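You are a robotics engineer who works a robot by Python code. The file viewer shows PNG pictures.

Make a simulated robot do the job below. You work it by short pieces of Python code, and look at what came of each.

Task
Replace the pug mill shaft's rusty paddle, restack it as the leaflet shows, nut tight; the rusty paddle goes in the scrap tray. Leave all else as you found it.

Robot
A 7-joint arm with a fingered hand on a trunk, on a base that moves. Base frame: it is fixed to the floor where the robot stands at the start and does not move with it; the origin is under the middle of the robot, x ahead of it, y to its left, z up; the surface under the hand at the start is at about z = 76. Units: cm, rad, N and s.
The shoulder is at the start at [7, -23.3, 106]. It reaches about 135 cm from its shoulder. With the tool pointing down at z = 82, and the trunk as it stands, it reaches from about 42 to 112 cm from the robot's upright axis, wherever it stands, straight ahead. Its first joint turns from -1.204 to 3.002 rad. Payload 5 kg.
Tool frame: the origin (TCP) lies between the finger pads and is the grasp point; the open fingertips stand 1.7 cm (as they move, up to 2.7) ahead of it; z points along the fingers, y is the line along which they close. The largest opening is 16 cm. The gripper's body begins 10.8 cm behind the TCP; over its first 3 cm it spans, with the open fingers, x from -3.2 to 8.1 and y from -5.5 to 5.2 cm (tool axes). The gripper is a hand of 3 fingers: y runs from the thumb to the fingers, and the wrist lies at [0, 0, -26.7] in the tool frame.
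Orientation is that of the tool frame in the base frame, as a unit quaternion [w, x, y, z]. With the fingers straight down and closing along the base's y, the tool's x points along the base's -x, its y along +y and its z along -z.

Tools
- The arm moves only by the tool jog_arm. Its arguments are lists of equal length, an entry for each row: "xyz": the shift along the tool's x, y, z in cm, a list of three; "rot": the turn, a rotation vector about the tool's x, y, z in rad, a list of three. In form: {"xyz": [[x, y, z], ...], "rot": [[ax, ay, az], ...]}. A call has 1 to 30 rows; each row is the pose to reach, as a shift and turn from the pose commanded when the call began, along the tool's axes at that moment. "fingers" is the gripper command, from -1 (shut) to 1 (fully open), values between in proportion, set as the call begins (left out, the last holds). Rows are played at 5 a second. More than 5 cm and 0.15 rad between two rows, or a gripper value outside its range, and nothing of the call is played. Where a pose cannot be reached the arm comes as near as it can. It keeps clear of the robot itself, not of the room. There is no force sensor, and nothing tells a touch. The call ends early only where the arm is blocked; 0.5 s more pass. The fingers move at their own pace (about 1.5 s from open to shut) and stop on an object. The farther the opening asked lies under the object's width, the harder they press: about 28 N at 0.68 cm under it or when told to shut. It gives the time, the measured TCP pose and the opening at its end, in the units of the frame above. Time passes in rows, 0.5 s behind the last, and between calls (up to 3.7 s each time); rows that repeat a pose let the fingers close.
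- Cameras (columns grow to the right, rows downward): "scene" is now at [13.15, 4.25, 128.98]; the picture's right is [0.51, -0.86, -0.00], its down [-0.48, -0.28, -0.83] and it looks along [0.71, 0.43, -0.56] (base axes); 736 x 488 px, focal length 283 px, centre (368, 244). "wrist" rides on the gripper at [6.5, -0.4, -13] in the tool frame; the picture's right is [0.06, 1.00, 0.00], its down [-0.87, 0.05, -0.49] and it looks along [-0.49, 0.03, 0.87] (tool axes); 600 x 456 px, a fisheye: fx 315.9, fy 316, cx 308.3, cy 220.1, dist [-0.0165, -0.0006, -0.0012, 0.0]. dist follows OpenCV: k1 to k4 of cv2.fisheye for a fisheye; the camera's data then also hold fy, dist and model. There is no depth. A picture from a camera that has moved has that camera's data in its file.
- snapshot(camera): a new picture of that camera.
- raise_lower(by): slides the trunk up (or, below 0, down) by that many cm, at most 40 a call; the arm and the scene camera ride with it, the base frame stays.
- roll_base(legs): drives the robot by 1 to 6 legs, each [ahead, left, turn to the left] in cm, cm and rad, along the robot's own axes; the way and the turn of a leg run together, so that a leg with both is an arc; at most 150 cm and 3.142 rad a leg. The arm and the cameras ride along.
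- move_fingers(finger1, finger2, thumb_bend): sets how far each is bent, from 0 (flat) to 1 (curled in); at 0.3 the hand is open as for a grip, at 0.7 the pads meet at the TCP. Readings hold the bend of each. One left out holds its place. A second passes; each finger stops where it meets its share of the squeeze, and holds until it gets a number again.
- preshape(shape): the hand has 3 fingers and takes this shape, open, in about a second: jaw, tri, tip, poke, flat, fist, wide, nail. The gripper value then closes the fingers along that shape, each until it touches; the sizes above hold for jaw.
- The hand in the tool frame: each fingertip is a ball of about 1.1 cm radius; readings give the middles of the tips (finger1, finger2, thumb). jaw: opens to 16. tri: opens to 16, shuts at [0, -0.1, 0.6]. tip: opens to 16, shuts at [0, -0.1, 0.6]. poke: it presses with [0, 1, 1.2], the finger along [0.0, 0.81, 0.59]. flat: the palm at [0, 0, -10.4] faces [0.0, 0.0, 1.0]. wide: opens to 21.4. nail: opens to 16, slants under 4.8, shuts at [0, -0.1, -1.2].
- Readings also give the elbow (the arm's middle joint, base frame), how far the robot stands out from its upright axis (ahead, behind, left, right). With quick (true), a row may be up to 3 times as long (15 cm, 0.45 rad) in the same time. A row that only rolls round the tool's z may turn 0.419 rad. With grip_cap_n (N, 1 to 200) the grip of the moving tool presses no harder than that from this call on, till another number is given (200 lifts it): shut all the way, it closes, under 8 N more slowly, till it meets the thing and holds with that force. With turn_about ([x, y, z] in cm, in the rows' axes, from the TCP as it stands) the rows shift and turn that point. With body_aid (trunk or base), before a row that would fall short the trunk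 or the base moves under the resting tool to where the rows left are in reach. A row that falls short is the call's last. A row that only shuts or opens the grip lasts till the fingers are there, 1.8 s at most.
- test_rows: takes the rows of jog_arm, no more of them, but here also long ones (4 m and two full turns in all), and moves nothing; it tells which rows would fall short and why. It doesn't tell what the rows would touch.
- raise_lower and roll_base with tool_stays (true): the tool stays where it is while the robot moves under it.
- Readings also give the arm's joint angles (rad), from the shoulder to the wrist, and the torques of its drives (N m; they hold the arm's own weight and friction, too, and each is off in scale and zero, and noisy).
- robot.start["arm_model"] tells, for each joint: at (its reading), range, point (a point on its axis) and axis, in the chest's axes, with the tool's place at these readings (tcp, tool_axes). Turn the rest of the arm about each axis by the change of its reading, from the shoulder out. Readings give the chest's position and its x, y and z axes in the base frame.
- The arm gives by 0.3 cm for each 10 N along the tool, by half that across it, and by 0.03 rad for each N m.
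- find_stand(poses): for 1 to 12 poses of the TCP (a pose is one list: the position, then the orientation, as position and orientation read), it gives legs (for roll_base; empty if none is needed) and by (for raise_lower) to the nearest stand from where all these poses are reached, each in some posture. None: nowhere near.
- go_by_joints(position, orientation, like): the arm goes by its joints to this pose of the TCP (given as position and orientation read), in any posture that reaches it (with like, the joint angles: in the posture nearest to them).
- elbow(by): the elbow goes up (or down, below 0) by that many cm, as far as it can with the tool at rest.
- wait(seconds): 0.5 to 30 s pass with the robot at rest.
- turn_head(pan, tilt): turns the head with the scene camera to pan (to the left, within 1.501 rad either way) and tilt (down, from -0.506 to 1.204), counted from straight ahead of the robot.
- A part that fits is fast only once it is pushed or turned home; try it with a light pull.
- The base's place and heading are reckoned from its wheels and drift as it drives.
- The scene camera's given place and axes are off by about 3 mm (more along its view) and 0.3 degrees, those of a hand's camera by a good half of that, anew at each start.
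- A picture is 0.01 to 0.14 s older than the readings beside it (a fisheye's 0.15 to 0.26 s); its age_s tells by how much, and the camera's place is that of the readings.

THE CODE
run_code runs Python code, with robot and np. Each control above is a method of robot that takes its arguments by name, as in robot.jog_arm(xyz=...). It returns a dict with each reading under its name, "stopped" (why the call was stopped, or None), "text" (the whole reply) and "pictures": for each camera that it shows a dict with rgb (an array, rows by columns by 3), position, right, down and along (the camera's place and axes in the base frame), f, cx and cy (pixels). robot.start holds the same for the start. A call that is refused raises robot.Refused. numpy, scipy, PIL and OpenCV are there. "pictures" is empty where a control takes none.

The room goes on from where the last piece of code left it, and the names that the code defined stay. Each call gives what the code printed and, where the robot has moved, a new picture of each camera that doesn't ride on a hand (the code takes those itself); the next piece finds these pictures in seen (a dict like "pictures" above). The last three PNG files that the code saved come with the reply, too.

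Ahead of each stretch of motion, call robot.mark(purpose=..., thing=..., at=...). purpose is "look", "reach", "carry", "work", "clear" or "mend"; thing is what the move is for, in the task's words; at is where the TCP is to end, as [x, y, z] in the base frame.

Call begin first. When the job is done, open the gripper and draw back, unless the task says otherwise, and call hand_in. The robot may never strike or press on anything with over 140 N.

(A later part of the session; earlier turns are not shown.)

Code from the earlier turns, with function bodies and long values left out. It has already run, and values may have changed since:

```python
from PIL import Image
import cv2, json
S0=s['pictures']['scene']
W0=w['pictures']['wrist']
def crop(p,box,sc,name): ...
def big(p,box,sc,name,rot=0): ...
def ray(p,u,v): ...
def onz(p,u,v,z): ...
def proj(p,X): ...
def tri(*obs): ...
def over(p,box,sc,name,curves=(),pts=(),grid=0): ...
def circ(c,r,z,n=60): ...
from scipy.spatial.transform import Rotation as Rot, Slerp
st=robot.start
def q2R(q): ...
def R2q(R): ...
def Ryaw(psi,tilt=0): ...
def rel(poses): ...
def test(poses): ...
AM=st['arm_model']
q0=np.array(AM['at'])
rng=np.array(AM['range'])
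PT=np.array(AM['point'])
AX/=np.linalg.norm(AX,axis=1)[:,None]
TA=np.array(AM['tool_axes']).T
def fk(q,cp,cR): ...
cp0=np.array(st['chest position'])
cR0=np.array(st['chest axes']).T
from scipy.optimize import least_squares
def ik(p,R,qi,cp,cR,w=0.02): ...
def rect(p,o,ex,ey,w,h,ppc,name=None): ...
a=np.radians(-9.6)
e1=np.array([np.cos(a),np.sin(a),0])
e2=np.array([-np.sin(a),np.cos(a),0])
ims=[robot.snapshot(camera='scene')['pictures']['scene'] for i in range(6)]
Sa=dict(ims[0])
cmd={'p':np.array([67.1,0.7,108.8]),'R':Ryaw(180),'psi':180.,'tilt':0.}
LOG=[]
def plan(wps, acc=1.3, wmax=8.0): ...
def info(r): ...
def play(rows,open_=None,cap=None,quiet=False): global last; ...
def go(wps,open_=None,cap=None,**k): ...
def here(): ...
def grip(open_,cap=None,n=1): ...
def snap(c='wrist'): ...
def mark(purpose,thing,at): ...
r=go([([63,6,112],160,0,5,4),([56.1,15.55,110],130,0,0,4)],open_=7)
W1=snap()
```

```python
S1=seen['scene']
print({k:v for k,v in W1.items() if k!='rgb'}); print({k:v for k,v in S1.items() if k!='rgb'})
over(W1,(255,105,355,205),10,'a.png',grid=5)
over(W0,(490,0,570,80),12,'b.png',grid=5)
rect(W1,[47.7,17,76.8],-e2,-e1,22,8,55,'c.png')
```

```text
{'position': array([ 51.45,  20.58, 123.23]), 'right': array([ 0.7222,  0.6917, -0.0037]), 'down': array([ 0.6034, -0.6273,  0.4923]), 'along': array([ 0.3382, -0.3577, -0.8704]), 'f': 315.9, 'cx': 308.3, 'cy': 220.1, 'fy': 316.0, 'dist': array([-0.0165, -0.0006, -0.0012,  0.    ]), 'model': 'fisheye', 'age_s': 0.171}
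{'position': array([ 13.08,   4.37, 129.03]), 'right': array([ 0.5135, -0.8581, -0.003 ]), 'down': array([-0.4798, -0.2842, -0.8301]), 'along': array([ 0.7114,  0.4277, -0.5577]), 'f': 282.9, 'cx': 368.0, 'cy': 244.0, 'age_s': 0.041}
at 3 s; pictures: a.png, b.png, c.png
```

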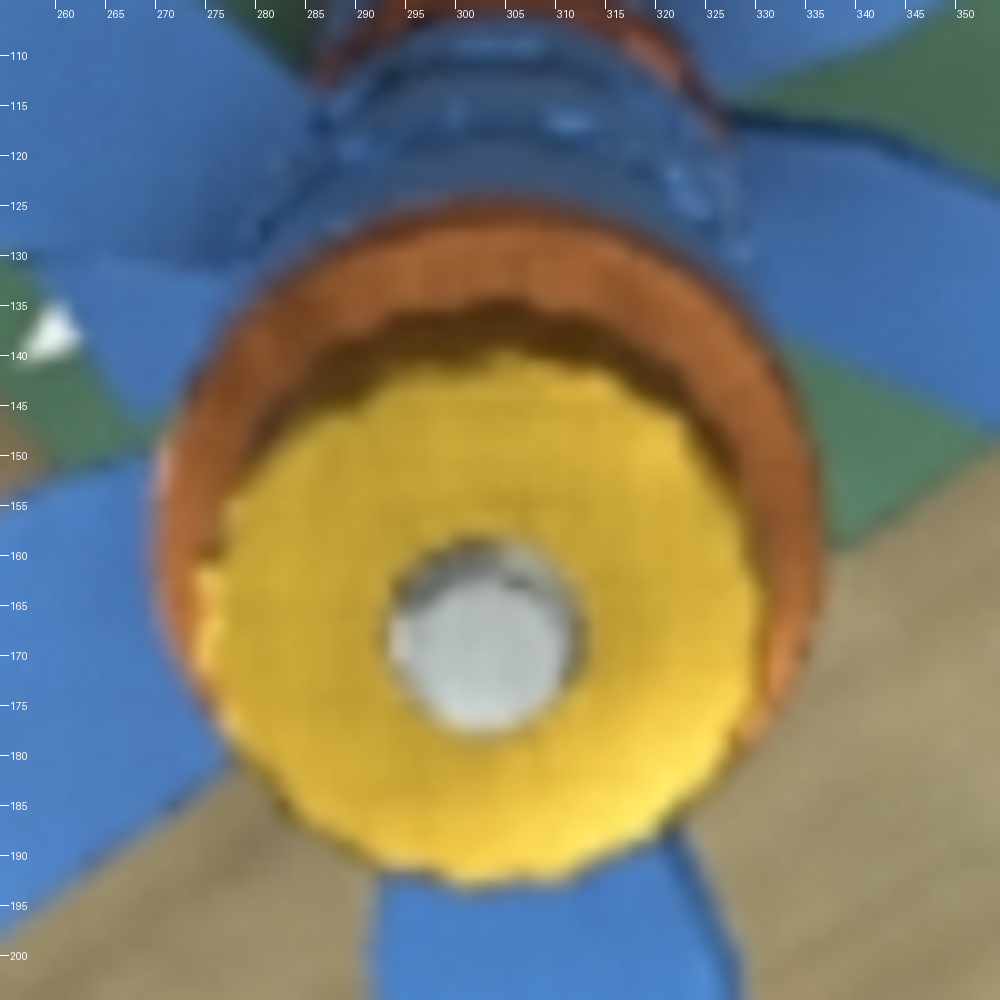

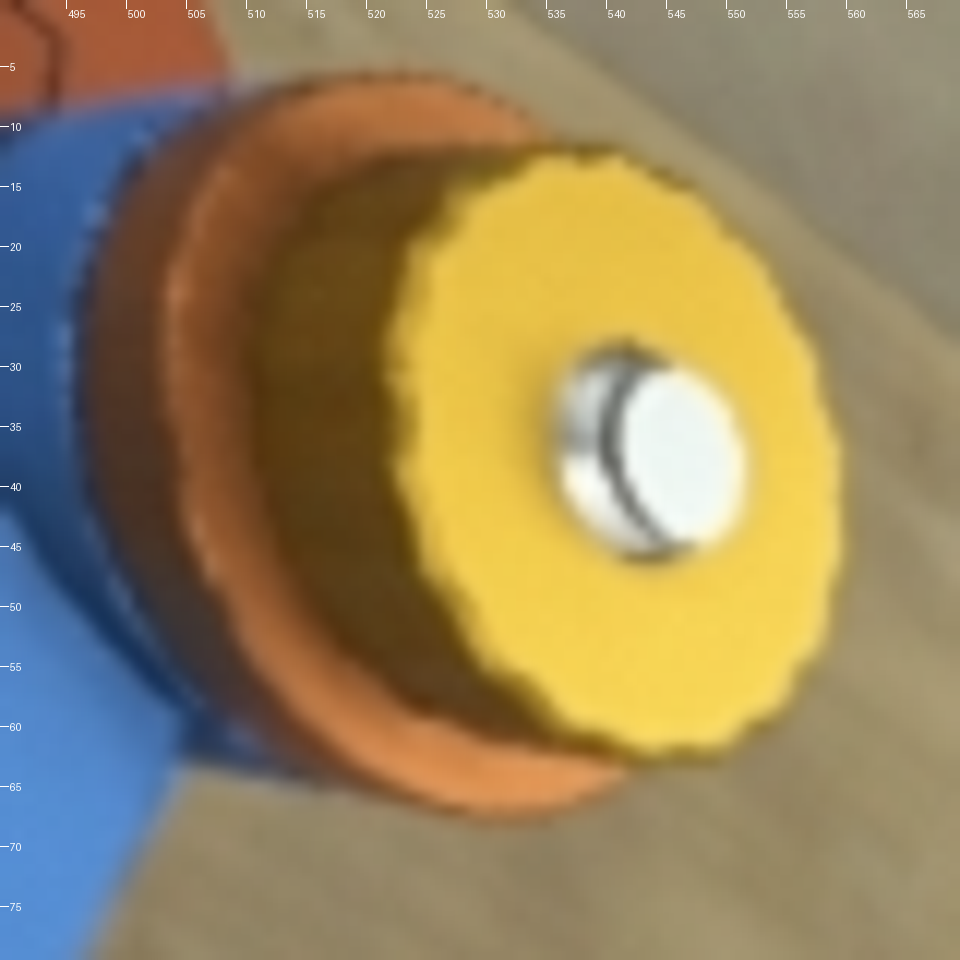

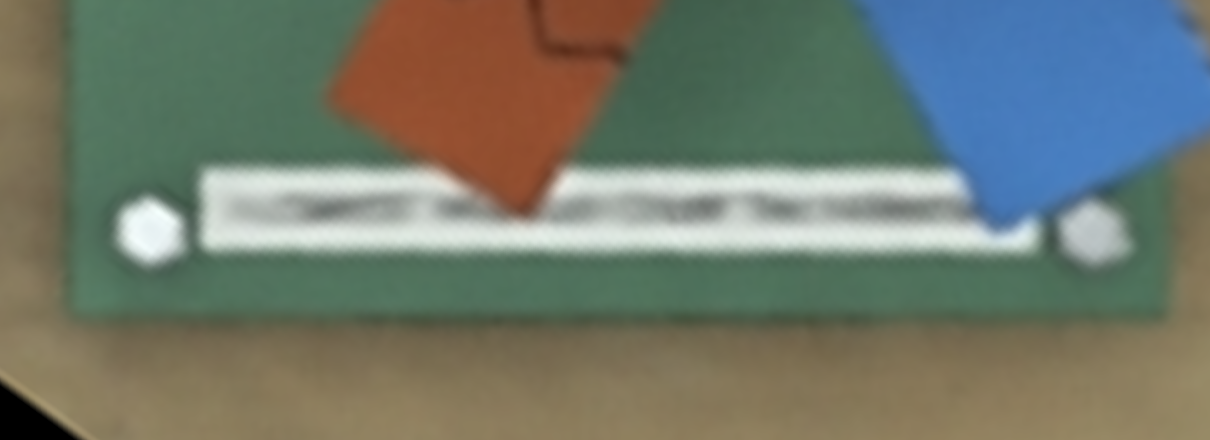

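```python
print(tri((W0,546.2,37.5),(W1,302.3,170.2)),tri((W0,546.2,37.5),(W1,302.3,170.2),(S0,439.2,223.2)))
print(tri((W0,540.9,37.2),(W1,302.7,166.5)),tri((W0,540.9,37.2),(W1,302.7,166.5),(S0,439,226)))
for nm,a_,b_ in (('boltA',(688/2-.5,155/2-.5),None),('boltB',(902/2-.5,224/2-.5),(772/2-.5,236/2-.5))):
    if b_: print(nm,tri((W0,*a_),(W1,*b_)))
for u,v in ((772,236),(639,49),(451,191)): print(onz(W1,u/2-.5,v/2-.5,77.3).round(2))
def stack(C,zt):
    cs=[circ(C,.5,zt+.6),(circ(C,1.75,zt),'cyan'),(circ(C,1.75,zt-1.5),'cyan'),(circ(C,2.25,zt-1.5),'lime'),(circ(C,2.25,zt-2.5),'lime')]
    for i in range(8): cs+= [(circ(C,2.3,zt-2.5-3*i),'yellow'),(circ(C,2.3,zt-4.5-3*i),'red')]
    return cs
X,_=tri((W0,540.9,37.2),(W1,302.7,166.5))
over(W0,(390,0,570,80),7,'b.png',curves=stack(X,X[2]))
over(W1,(255,75,355,205),8,'a.png',curves=stack(X,X[2]))
over(S0,(385,215,485,345),8,'c.png',curves=stack(X,X[2]))
```

```text
(array([ 56.03676625,  15.28598859, 104.56268348]), [0.1, 0.1]) (array([ 56.00521956,  15.42968772, 104.59182221]), [0.14, 0.19, 0.23])
(array([ 56.02816759,  15.31472144, 103.94622847]), [0.1, 0.1]) (array([ 56.0088529 ,  15.42742363, 104.01571749]), [0.14, 0.16, 0.2])
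boltB (array([65.74076324, 22.32909781, 76.73006983]), [0.11, 0.11])
[65.46 22.27 77.3 ]
[48.88 25.15 77.3 ]
[45.98  8.43 77.3 ]
at 3 s; pictures: b.png, a.png, c.png
```

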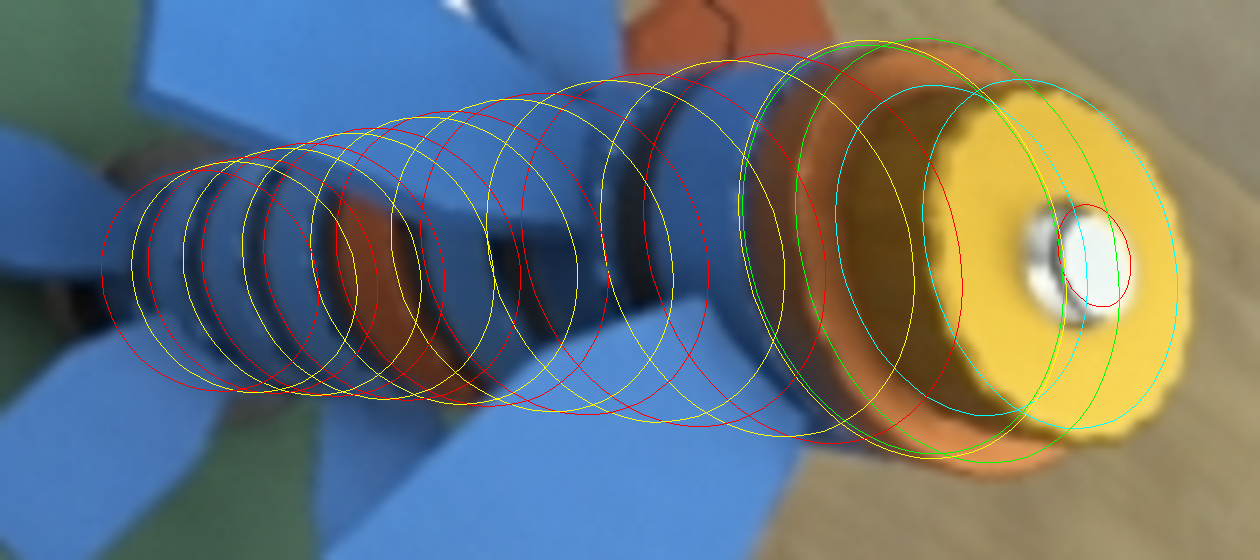

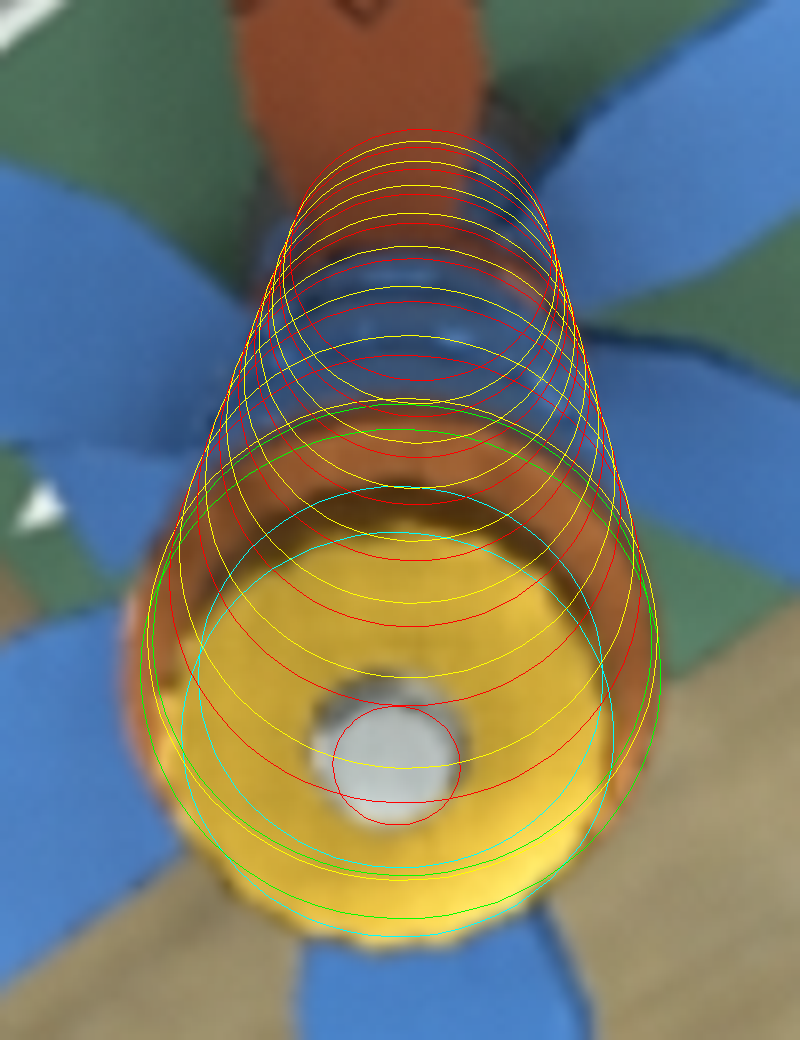

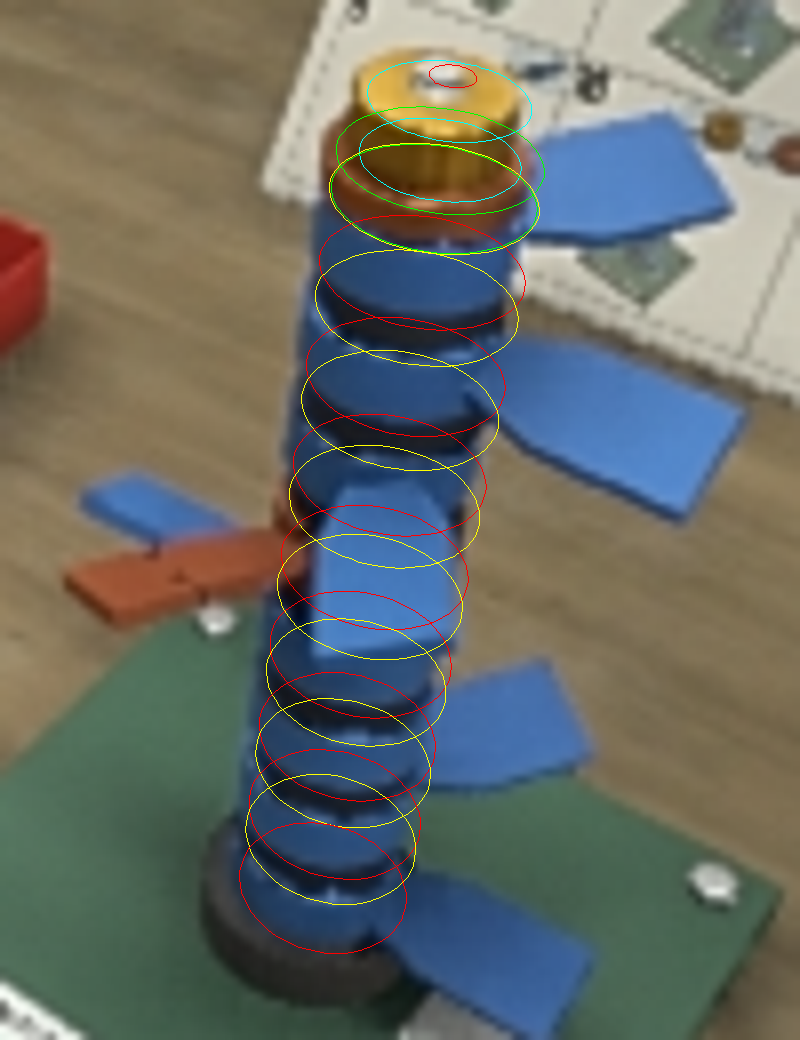

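```python
mark('reach','nut',[56.0,15.35,104.3])
r=go([([56.09,15.24,104.15],116,0,0,2.5)])
W2=snap()
r=grip(0,cap=200)
W3=snap(); big(W3,(150,80,450,330),4,'a.png')
def tipsW(r): return np.array(r['position'])+np.array(r['fingertips'])@q2R(r['orientation']).T
def ringfit(r):
    T=np.array(r['fingertips'])[:,:2]; A=2*(T[1:]-T[0]); b=(T[1:]**2).sum(1)-(T[0]**2).sum(); c=np.linalg.solve(A,b)
    z=np.mean(np.array(r['fingertips'])[:,2]); w=np.array(r['position'])+q2R(r['orientation'])@np.r_[c,z]
    print('   ring in tool',c.round(2),'R',round(np.linalg.norm(T[0]-c),2),'world',w.round(2)); return c,w
ringfit(r)
```

```text
t 4.7 pos [56.08, 15.31, 104.18] err [-0.01  0.07  0.03] rot [0.1 0.1 0.2] w 6.96 stop None
   tips [[1.47, 4.49, 0.59], [-1.55, 4.48, 0.62], [-0.04, -4.7, 0.49]] q [2.386, 0.14, -1.766, 1.883, -1.223, 0.74, 2.908] tq [42.53, 10.91, 13.06, -10.76, -0.37, -0.1, 0.3] chest 105.99
t 7.0 pos [56.14, 15.33, 104.33] err [0.05 0.09 0.18] rot [0.  0.  0.2] w 2.86 stop None
   tips [[1.46, 2.1, 0.66], [-1.55, 2.29, 0.65], [0.05, -3.1, 0.53]] q [2.386, 0.14, -1.766, 1.883, -1.223, 0.738, 2.908] tq [42.12, 9.58, 12.75, -7.79, -0.31, 0.24, 0.1] chest 105.99
   ring in tool [-0.2  -0.24] R 2.87 world [ 56.01  15.04 103.72]
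at 7 s; pictures: scene, a.png
```

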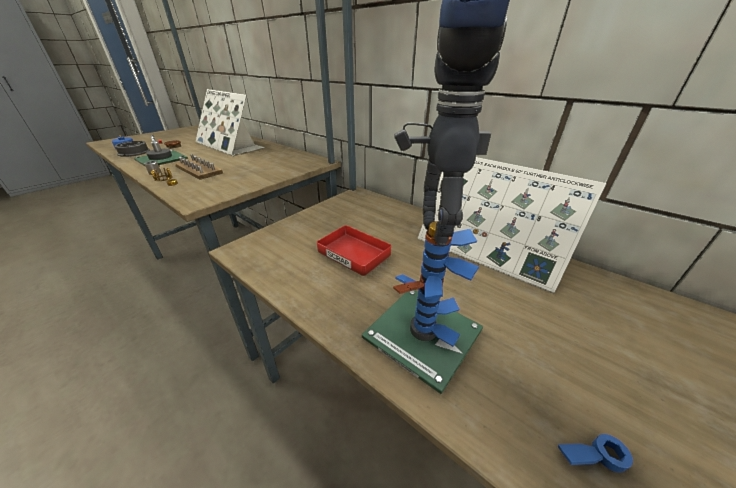

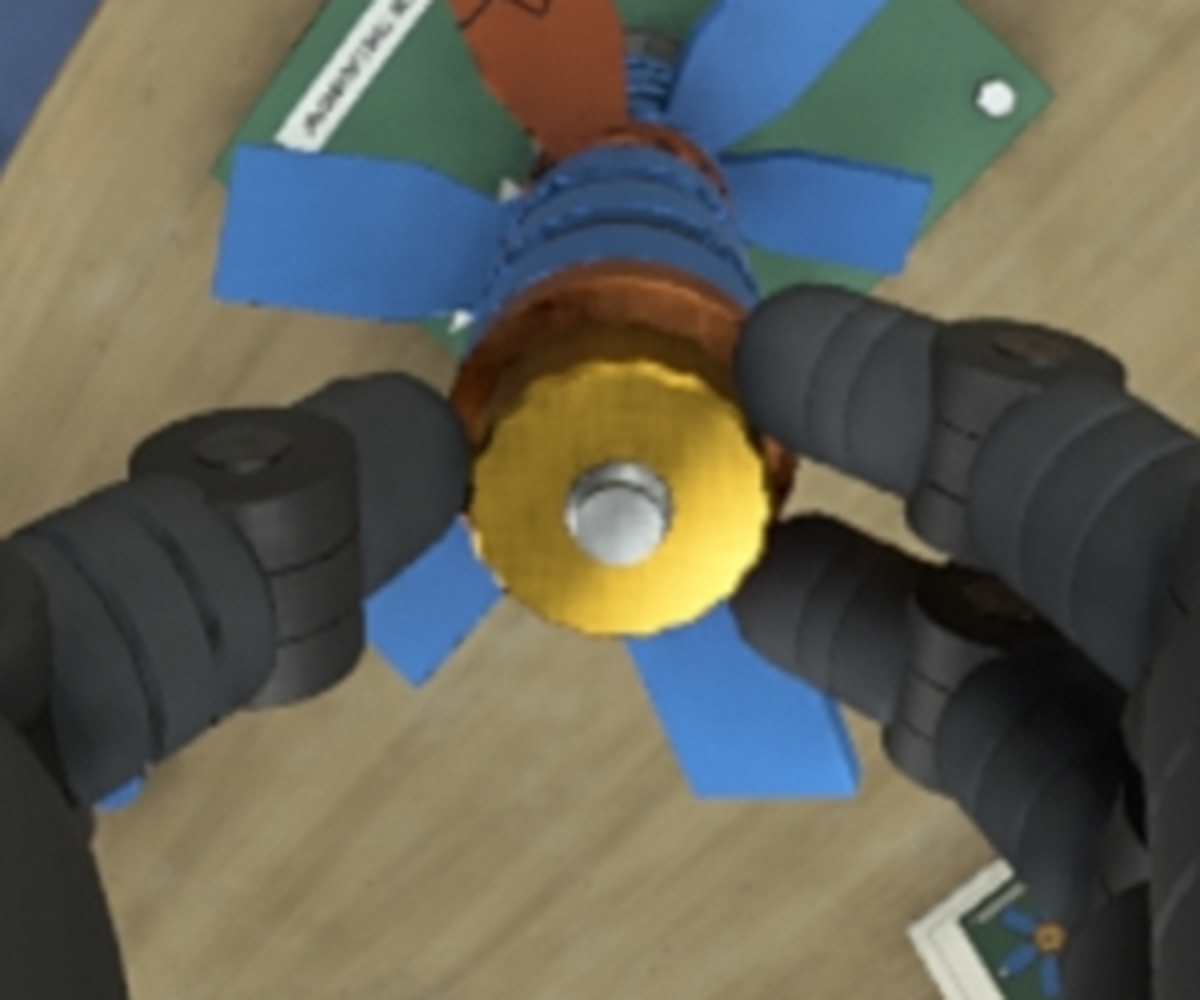

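```python
im=np.vstack([rect(W3,[47.7,17,76.8],-e2,-e1,22,5,55),rect(W2,[47.7,17,76.8],-e2,-e1,22,5,55)]); Image.fromarray(im).save('c.png')
def sph(p,c,rad):
    d=c-np.array(p['position']); L=np.linalg.norm(d); d/=L; u=np.cross(d,[1,0,0]); u/=np.linalg.norm(u); v=np.cross(d,u)
    a=np.linspace(0,2*np.pi,50); return c-d*rad**2/L+rad*np.sqrt(1-(rad/L)**2)*(np.outer(np.cos(a),u)+np.outer(np.sin(a),v))
cs=[(sph(W3,t,1.1),'lime') for t in tipsW(r)]+[(circ([56.01,15.04],1.8,104.0),'cyan'),(circ([56.01,15.04],.5,104.6),'red')]
over(W3,(225,130,385,260),7,'a.png',curves=cs,grid=10)
over(W2,(225,130,385,260),7,'b.png',curves=cs[3:],grid=10)
```

```text
at 7 s; pictures: c.png, a.png, b.png
```

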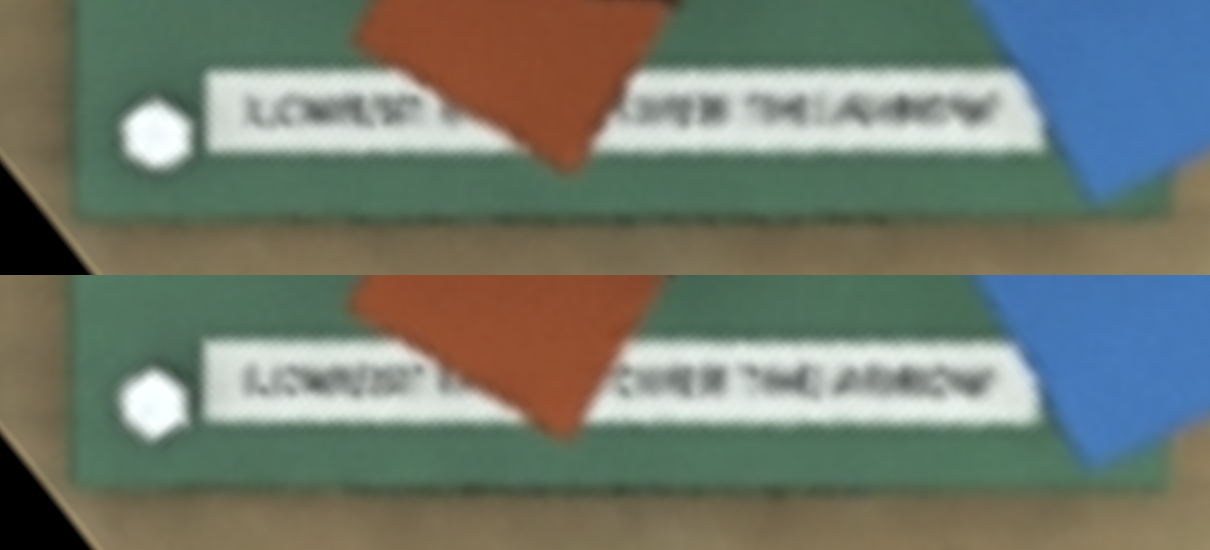

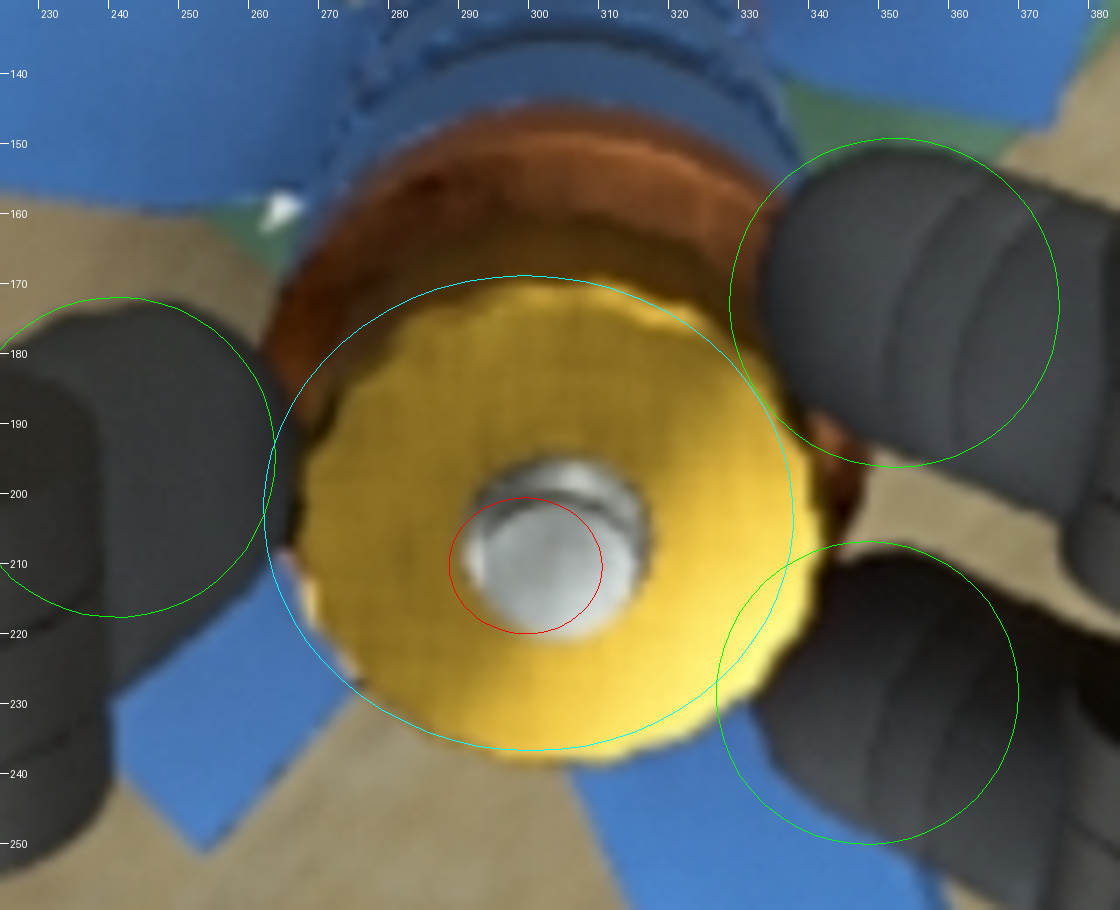

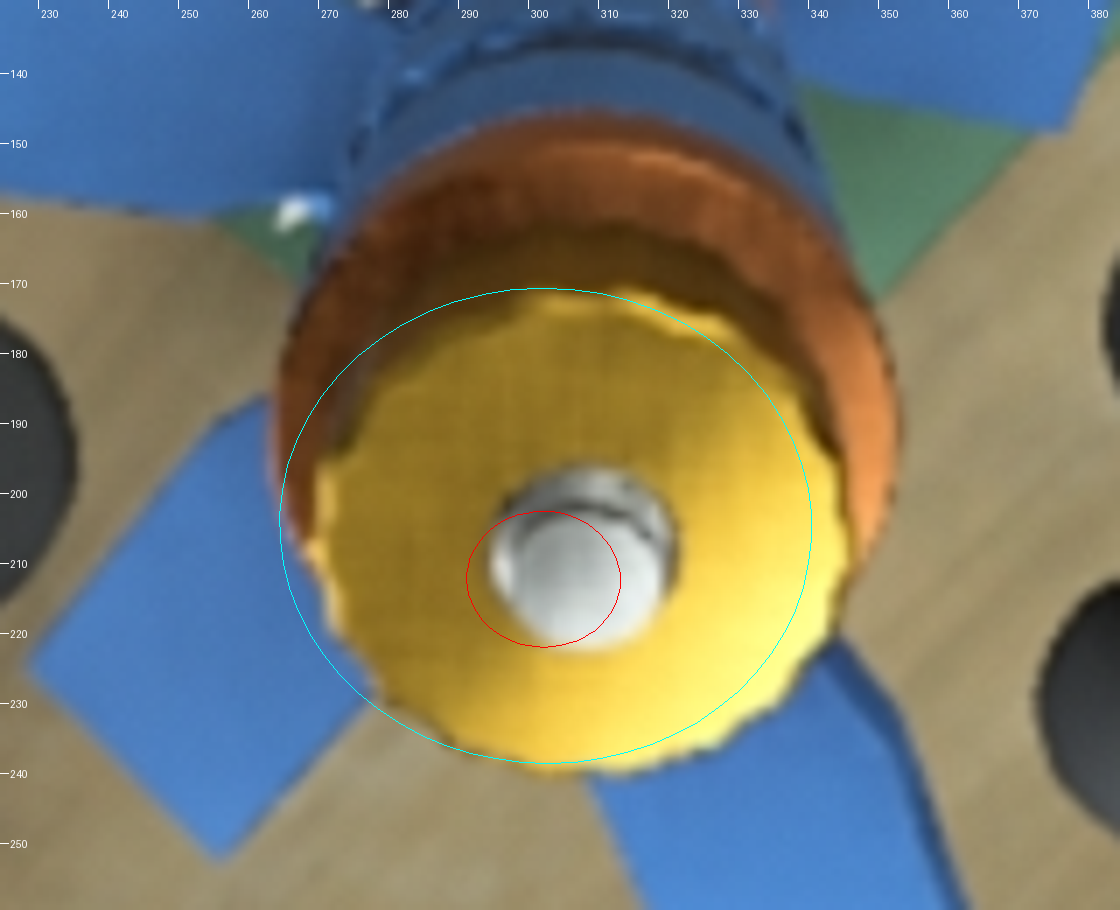

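```python
def turn(psi1,dz,c,w=20,cen=None,**k):
    psi0=cmd['psi']; c3=np.r_[c,0]; cen0=cmd['p']+cmd['R']@c3; cen1=cen0.copy()
    if cen is not None: cen1[:2]=cen
    tot=abs(psi1-psi0); steps=[w*.25,w*.6]; n=max(int(np.ceil((tot-2*sum(steps))/w)),1)
    if tot>2*sum(steps)+5: seq=steps+[(tot-2*sum(steps))/n]*n+steps[::-1]
    else: n=max(int(np.ceil(tot/(w*.4))),1); seq=[tot/n]*n
    rows=[]
    for s in np.cumsum(seq)/tot:
        ps=psi0+(psi1-psi0)*s; p=cen0+(cen1-cen0)*min(1,s*4)+[0,0,dz*s]-Ryaw(ps)@c3; rows.append(np.r_[p,ps,0])
    return play(rows,**k)
r3=r
mark('work','nut',[56.0,15.05,104.5])
r=turn(446,0.3,[-0.2,-0.24])
ringfit(r)
W4=snap(); big(W4,(150,80,450,330),4,'a.png')
```

```text
t 11.2 pos [56.11, 15.38, 104.46] err [-0.11  0.24  0.01] rot [-0.2 -0.5  0.1] w 2.67 stop None
   tips [[1.49, 1.92, 0.57], [-1.47, 2.13, 0.64], [-0.03, -2.67, 0.36]] q [2.84, -0.065, -2.335, 1.941, -0.305, 0.915, -2.525] tq [33.52, 22.33, -0.65, -12.43, -1.49, 0.67, 0.18] chest 105.77
   ring in tool [-0.14 -0.09] R 2.59 world [ 56.02  15.24 103.94]
at 11 s; pictures: scene, a.png
```

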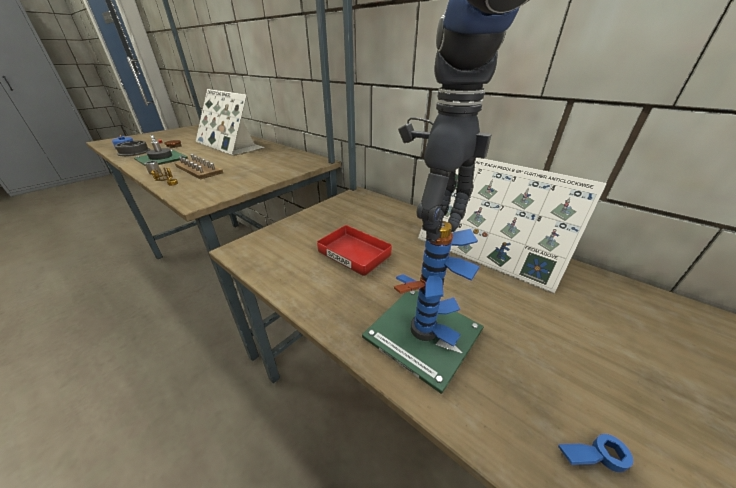

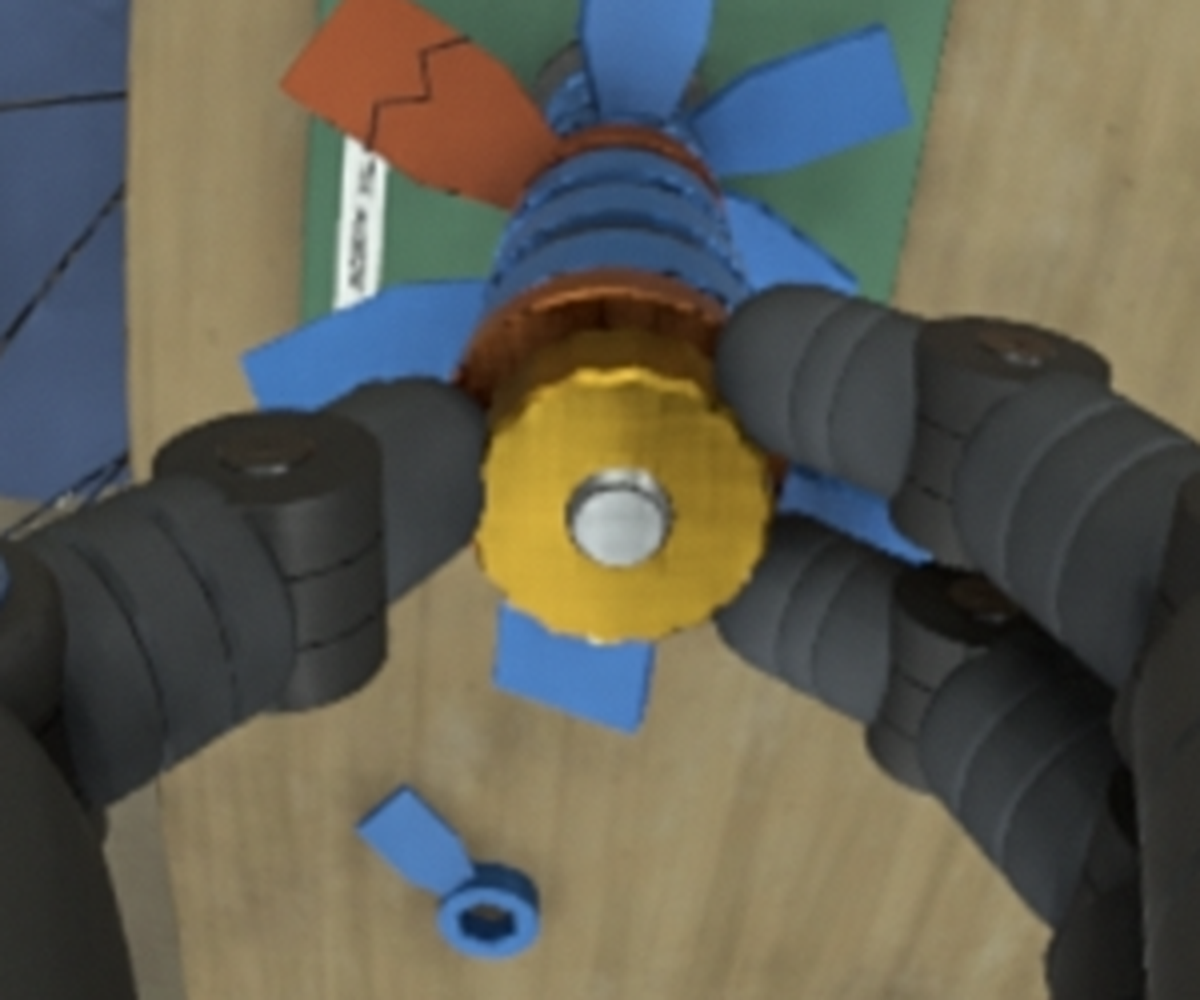

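```python
S4=seen['scene']; r4=r
over(W4,(255,145,355,245),10,'a.png',grid=5)
over(W3,(255,145,355,245),10,'b.png',grid=5)
over(S4,(410,200,470,260),14,'c.png',grid=5)
print(r['text'])
```

```text
t: 11.2
position: [56.11, 15.38, 104.46]
orientation: [0.004, 0.731, 0.683, 0.002]
grip_width: 2.67
shape: jaw
bend: [0.66, 0.65, 0.62]
fingertips: [[1.49, 1.92, 0.57], [-1.47, 2.13, 0.64], [-0.03, -2.67, 0.36]]
joint angles: [2.84, -0.065, -2.335, 1.941, -0.305, 0.915, -2.525]
joint torques: [33.52, 22.33, -0.65, -12.43, -1.49, 0.67, 0.18]
elbow: [26.24, -16.96, 158.19]
joints allow a turn about the tool's z of: [5.76, -0.524]
trunk travel left (down, up): [-45.0, 49.0]
robot x, y, heading: [0.05, -0.19, -0.002]
stands out: [63.2, 28.0, 28.0, 31.0]
chest position: [0.35, -0.07, 105.77]
chest axes: [[1.0, 0.0001, -0.0032], [-0.0001, 1.0, 0.0005], [0.0032, -0.0005, 1.0]]
head pan, tilt: [0.539, 0.59]
at 11 s; pictures: a.png, b.png, c.png
```

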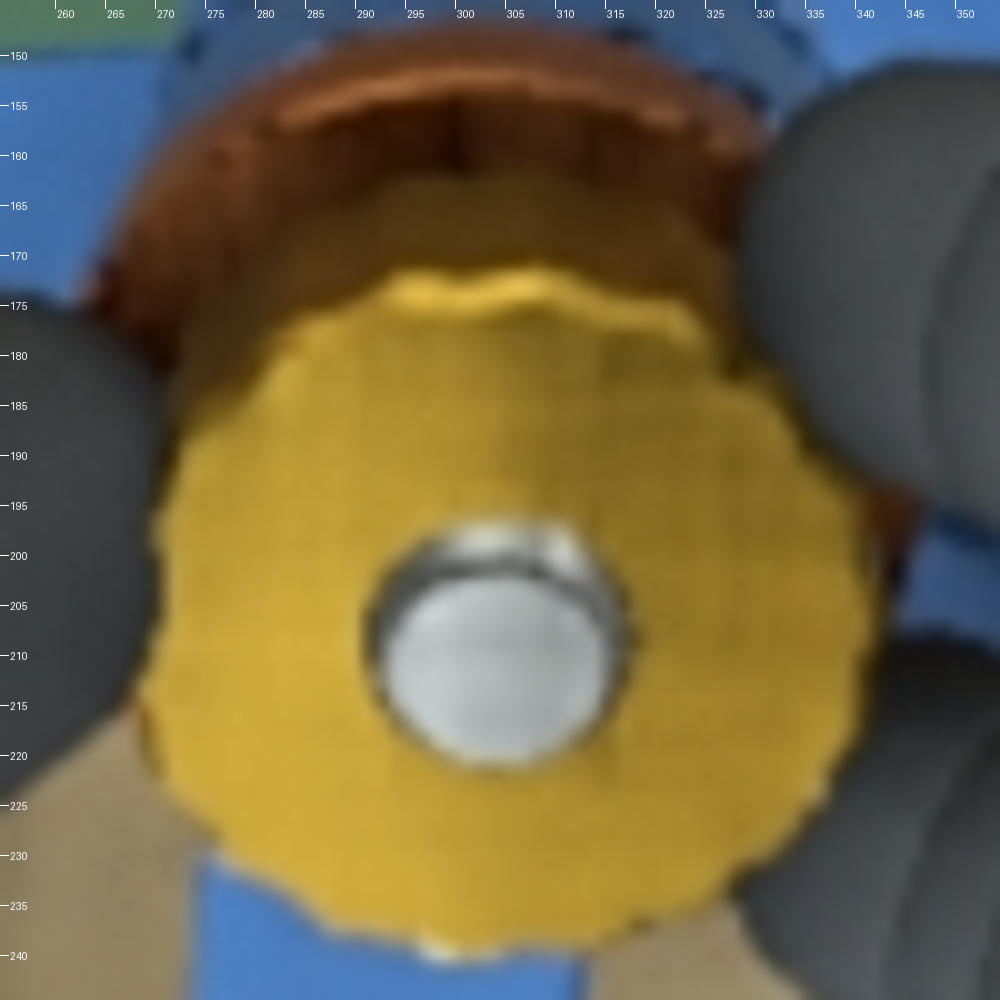

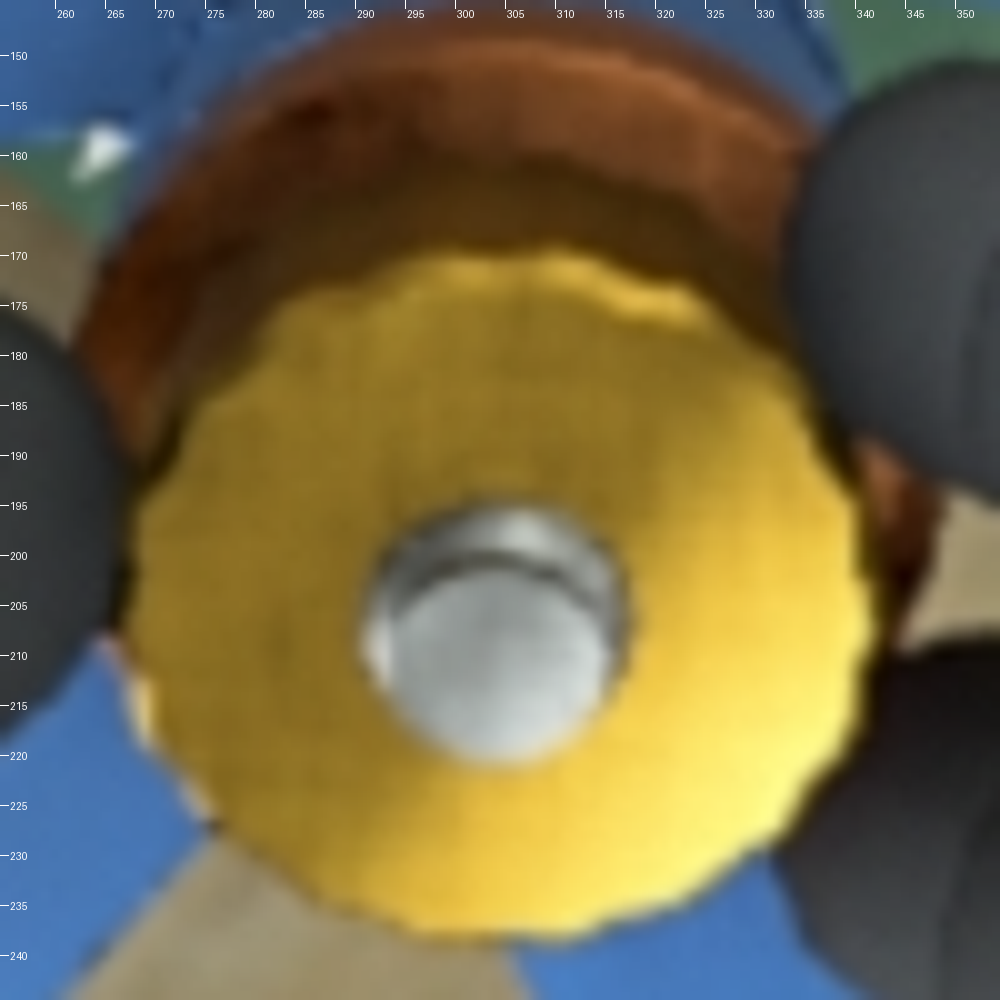

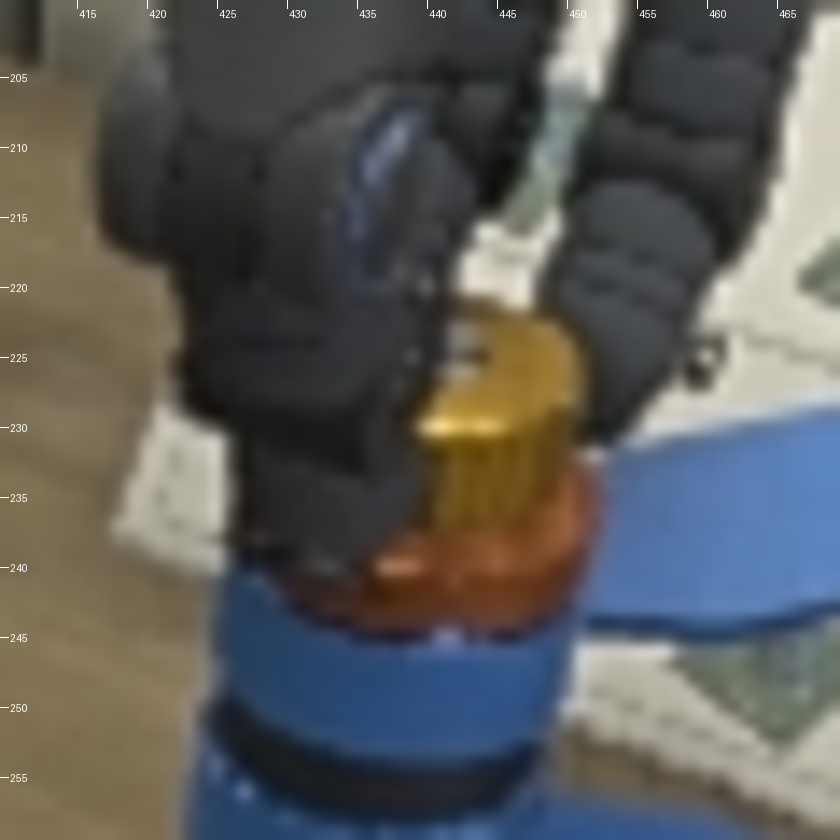

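```python
def swing(psi1,p1,open_=None,w=22,hold=1,cap=None,quiet=False):
    psi0=cmd['psi']; p0=cmd['p'].copy(); p1=np.array(p1,float)
    tot=abs(psi1-psi0); steps=[w*.25,w*.6]; n=max(int(np.ceil((tot-2*sum(steps))/w)),1)
    seq=steps+[(tot-2*sum(steps))/n]*n+steps[::-1]
    rows=[here()]*hold+[np.r_[p0+(p1-p0)*s,psi0+(psi1-psi0)*s,0] for s in np.cumsum(seq)/tot]
    return play(rows,open_,cap,quiet)
mark('work','nut',[56.03,15.2,104.6])
r=swing(135,[56.05,15.17,104.55],open_=4.8)
W5=snap()
r=grip(0); c,w_=ringfit(r)
W6=snap()
over(W6,(235,135,375,255),7,'a.png',grid=5)
```

```text
t 16.1 pos [56.06, 15.12, 104.66] err [ 0.01 -0.05  0.11] rot [-0.1 -0.1  0.1] w 4.83 stop None
   tips [[1.51, 3.33, 0.6], [-1.47, 3.4, 0.64], [0.03, -3.64, 0.5]] q [2.384, 0.141, -1.758, 1.88, -1.239, 0.738, 2.573] tq [42.93, 8.52, 11.36, -9.91, -0.07, -0.08, 0.17] chest 105.94
t 17.6 pos [56.01, 15.33, 104.59] err [-0.04  0.16  0.04] rot [-0.1 -0.1  0.1] w 2.81 stop None
   tips [[1.48, 2.01, 0.67], [-1.58, 2.16, 0.54], [0.06, -2.74, 0.44]] q [2.382, 0.143, -1.756, 1.881, -1.237, 0.738, 2.574] tq [45.62, 11.64, 13.17, -10.2, -0.5, -0.25, 0.31] chest 105.94
   ring in tool [-0.16 -0.09] R 2.66 world [ 56.06  15.16 104.04]
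at 18 s; pictures: scene, a.png
```

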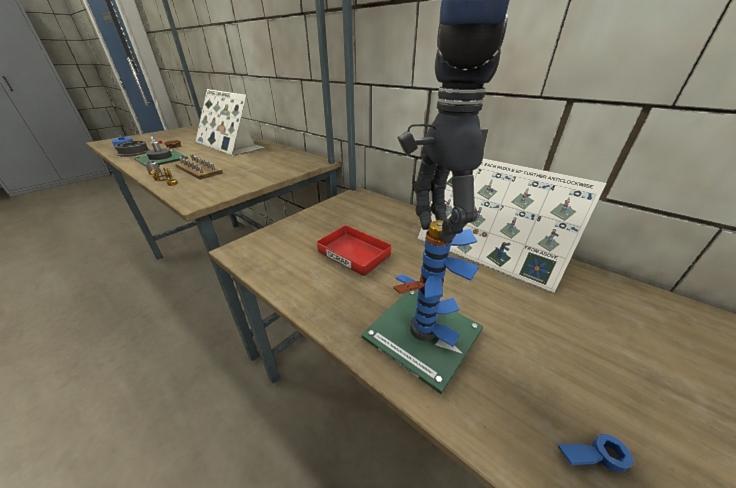

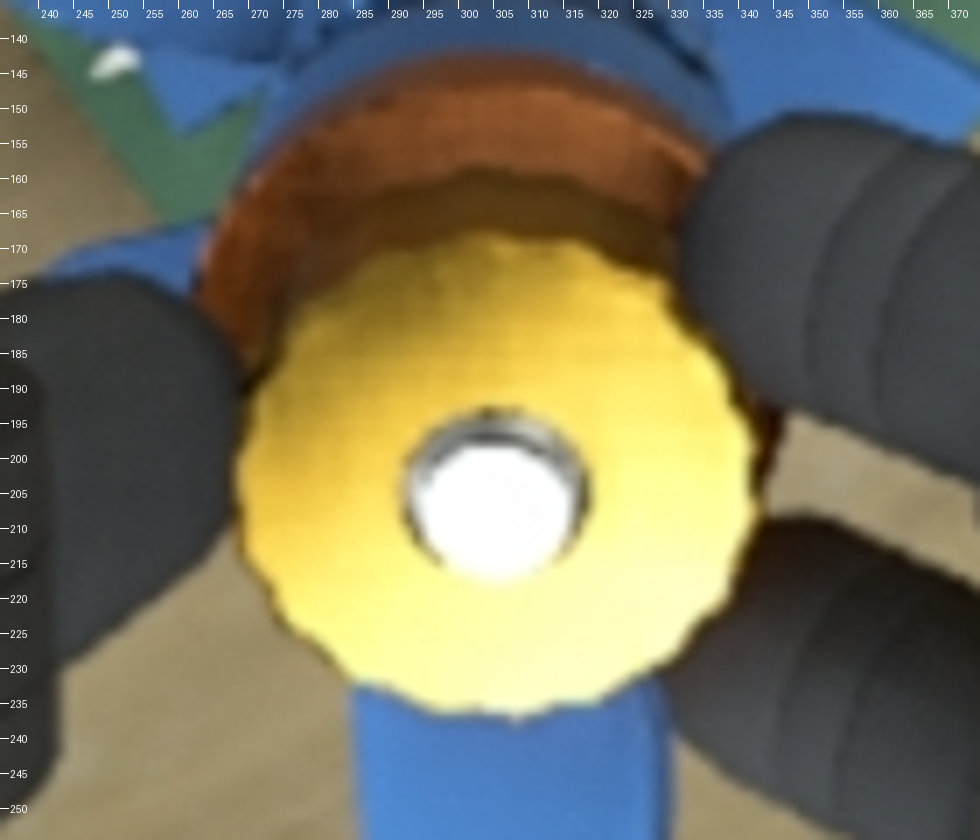

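```python
C=np.array([56.03,15.16])
r=turn(440,0.17,[-0.1,-0.08],w=22,cen=C+[0.02,-0.02]); ringfit(r)
W7=snap()
over(W7,(235,135,375,255),7,'a.png',grid=5)
S7=snap('scene'); over(S7,(410,200,470,260),14,'c.png',grid=5)
```

```text
t 21.4 pos [56.11, 15.26, 104.83] err [-0.04  0.04  0.11] rot [ 0.1 -0.3  0. ] w 2.7 stop None
   tips [[1.48, 2.01, 0.67], [-1.58, 2.16, 0.54], [0.06, -2.74, 0.44]] q [2.786, -0.016, -2.257, 1.936, -0.452, 0.908, -2.478] tq [33.57, 16.96, 2.77, -13.77, -0.49, -0.38, 0.24] chest 105.91
   ring in tool [-0.16 -0.09] R 2.66 world [ 56.    15.12 104.28]
at 21 s; pictures: scene, a.png, c.png
```

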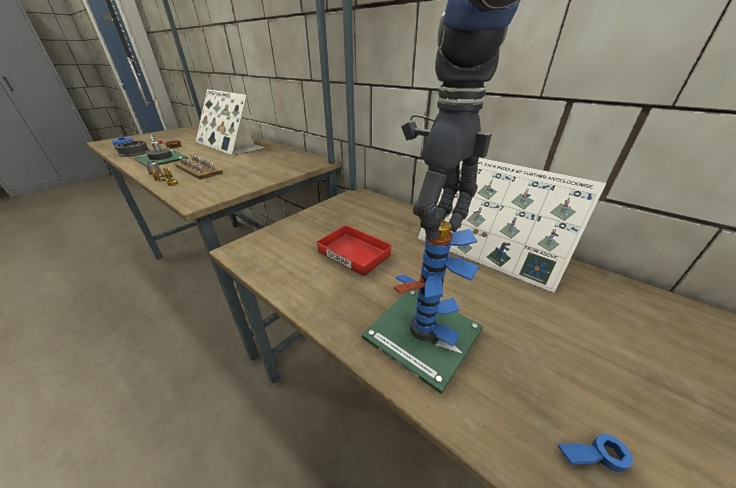

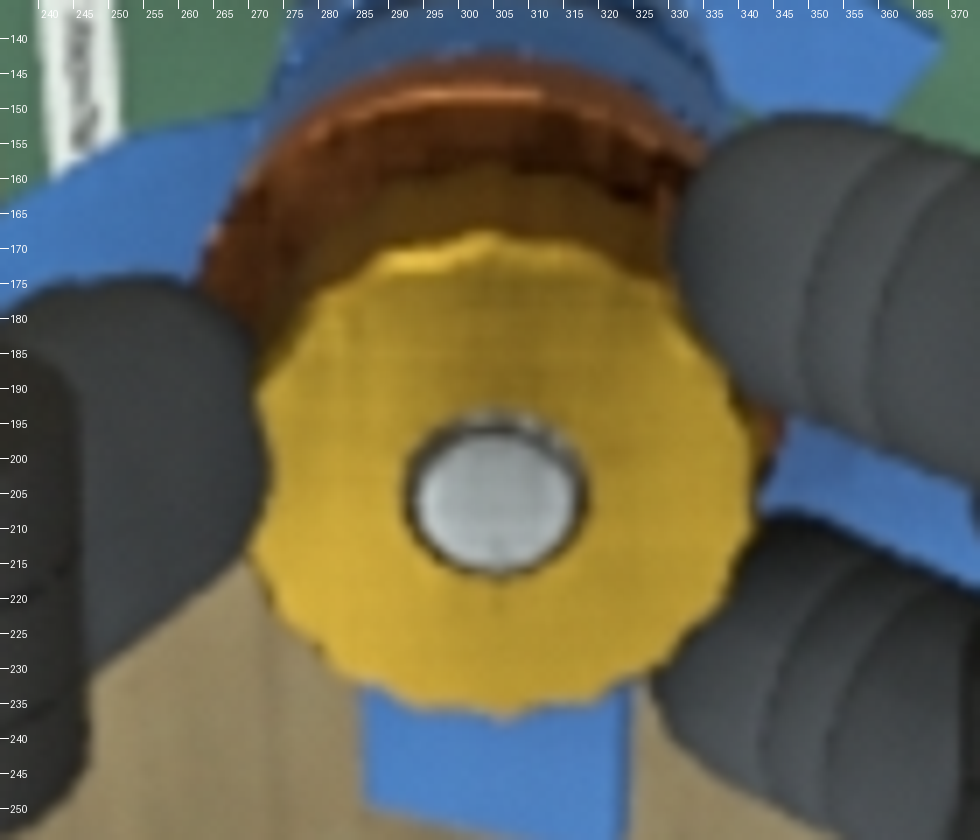

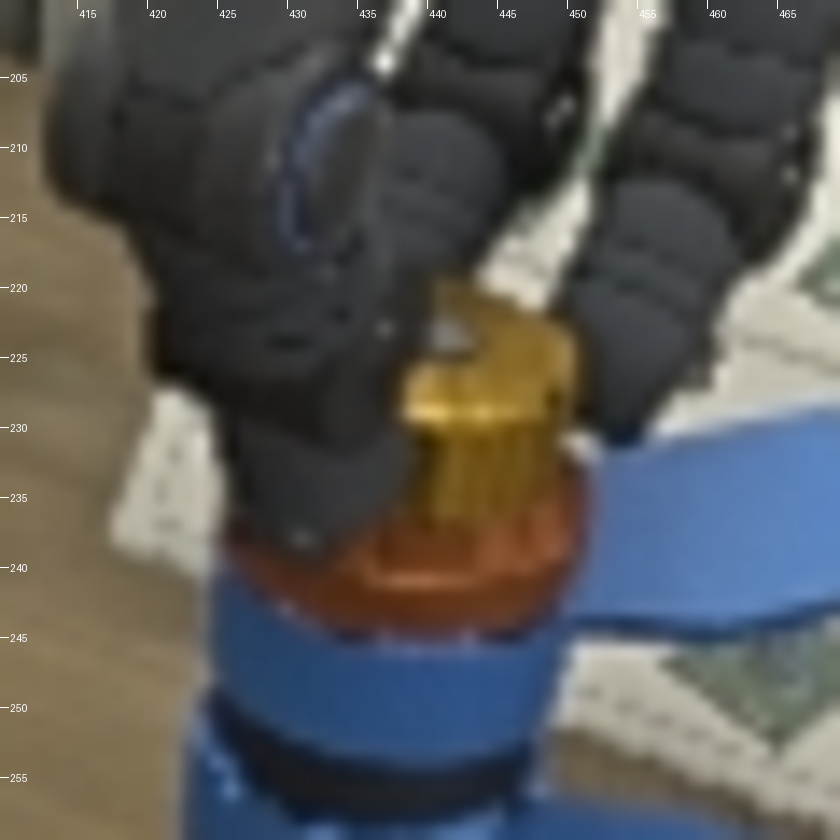

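```python
def stroke_off(z,rise,ps0=135,ps1=440):
    c=np.array([-0.1,-0.08]); p=np.r_[C+[0.02,-0.02],z]-Ryaw(ps0)@np.r_[c,0]
    swing(ps0,p,open_=4.8,quiet=True); r=grip(0); Wa=snap(); r=turn(ps1,rise,c,w=22); ringfit(r); return Wa,snap()
Wa,Wb=stroke_off(104.3,0.4)
over(Wa,(235,135,375,255),7,'a.png',grid=5); over(Wb,(235,135,375,255),7,'b.png',grid=5)
```

```text
t 28.0 pos [55.83, 15.36, 104.37] err [-0.21  0.09  0.07] rot [-0.  -0.1  0.3] w 2.76 stop None
   tips [[1.42, 2.05, 0.56], [-1.52, 2.11, 0.58], [0.0, -2.82, 0.37]] q [2.379, 0.14, -1.752, 1.883, -1.243, 0.733, 2.571] tq [43.62, 11.72, 13.4, -9.74, -0.53, 0.14, 0.08] chest 105.84
t 31.9 pos [56.16, 15.42, 104.66] err [ 0.01  0.2  -0.04] rot [-0.3 -0.4  0.2] w 2.64 stop None
   tips [[1.42, 2.05, 0.56], [-1.49, 2.14, 0.71], [-0.05, -2.67, 0.44]] q [2.78, -0.014, -2.248, 1.934, -0.471, 0.906, -2.489] tq [37.45, 19.39, 5.19, -14.86, 0.55, -0.23, 0.43] chest 105.97
   ring in tool [-0.1  -0.06] R 2.61 world [ 56.08  15.33 104.09]
at 32 s; pictures: scene, a.png, b.png
```

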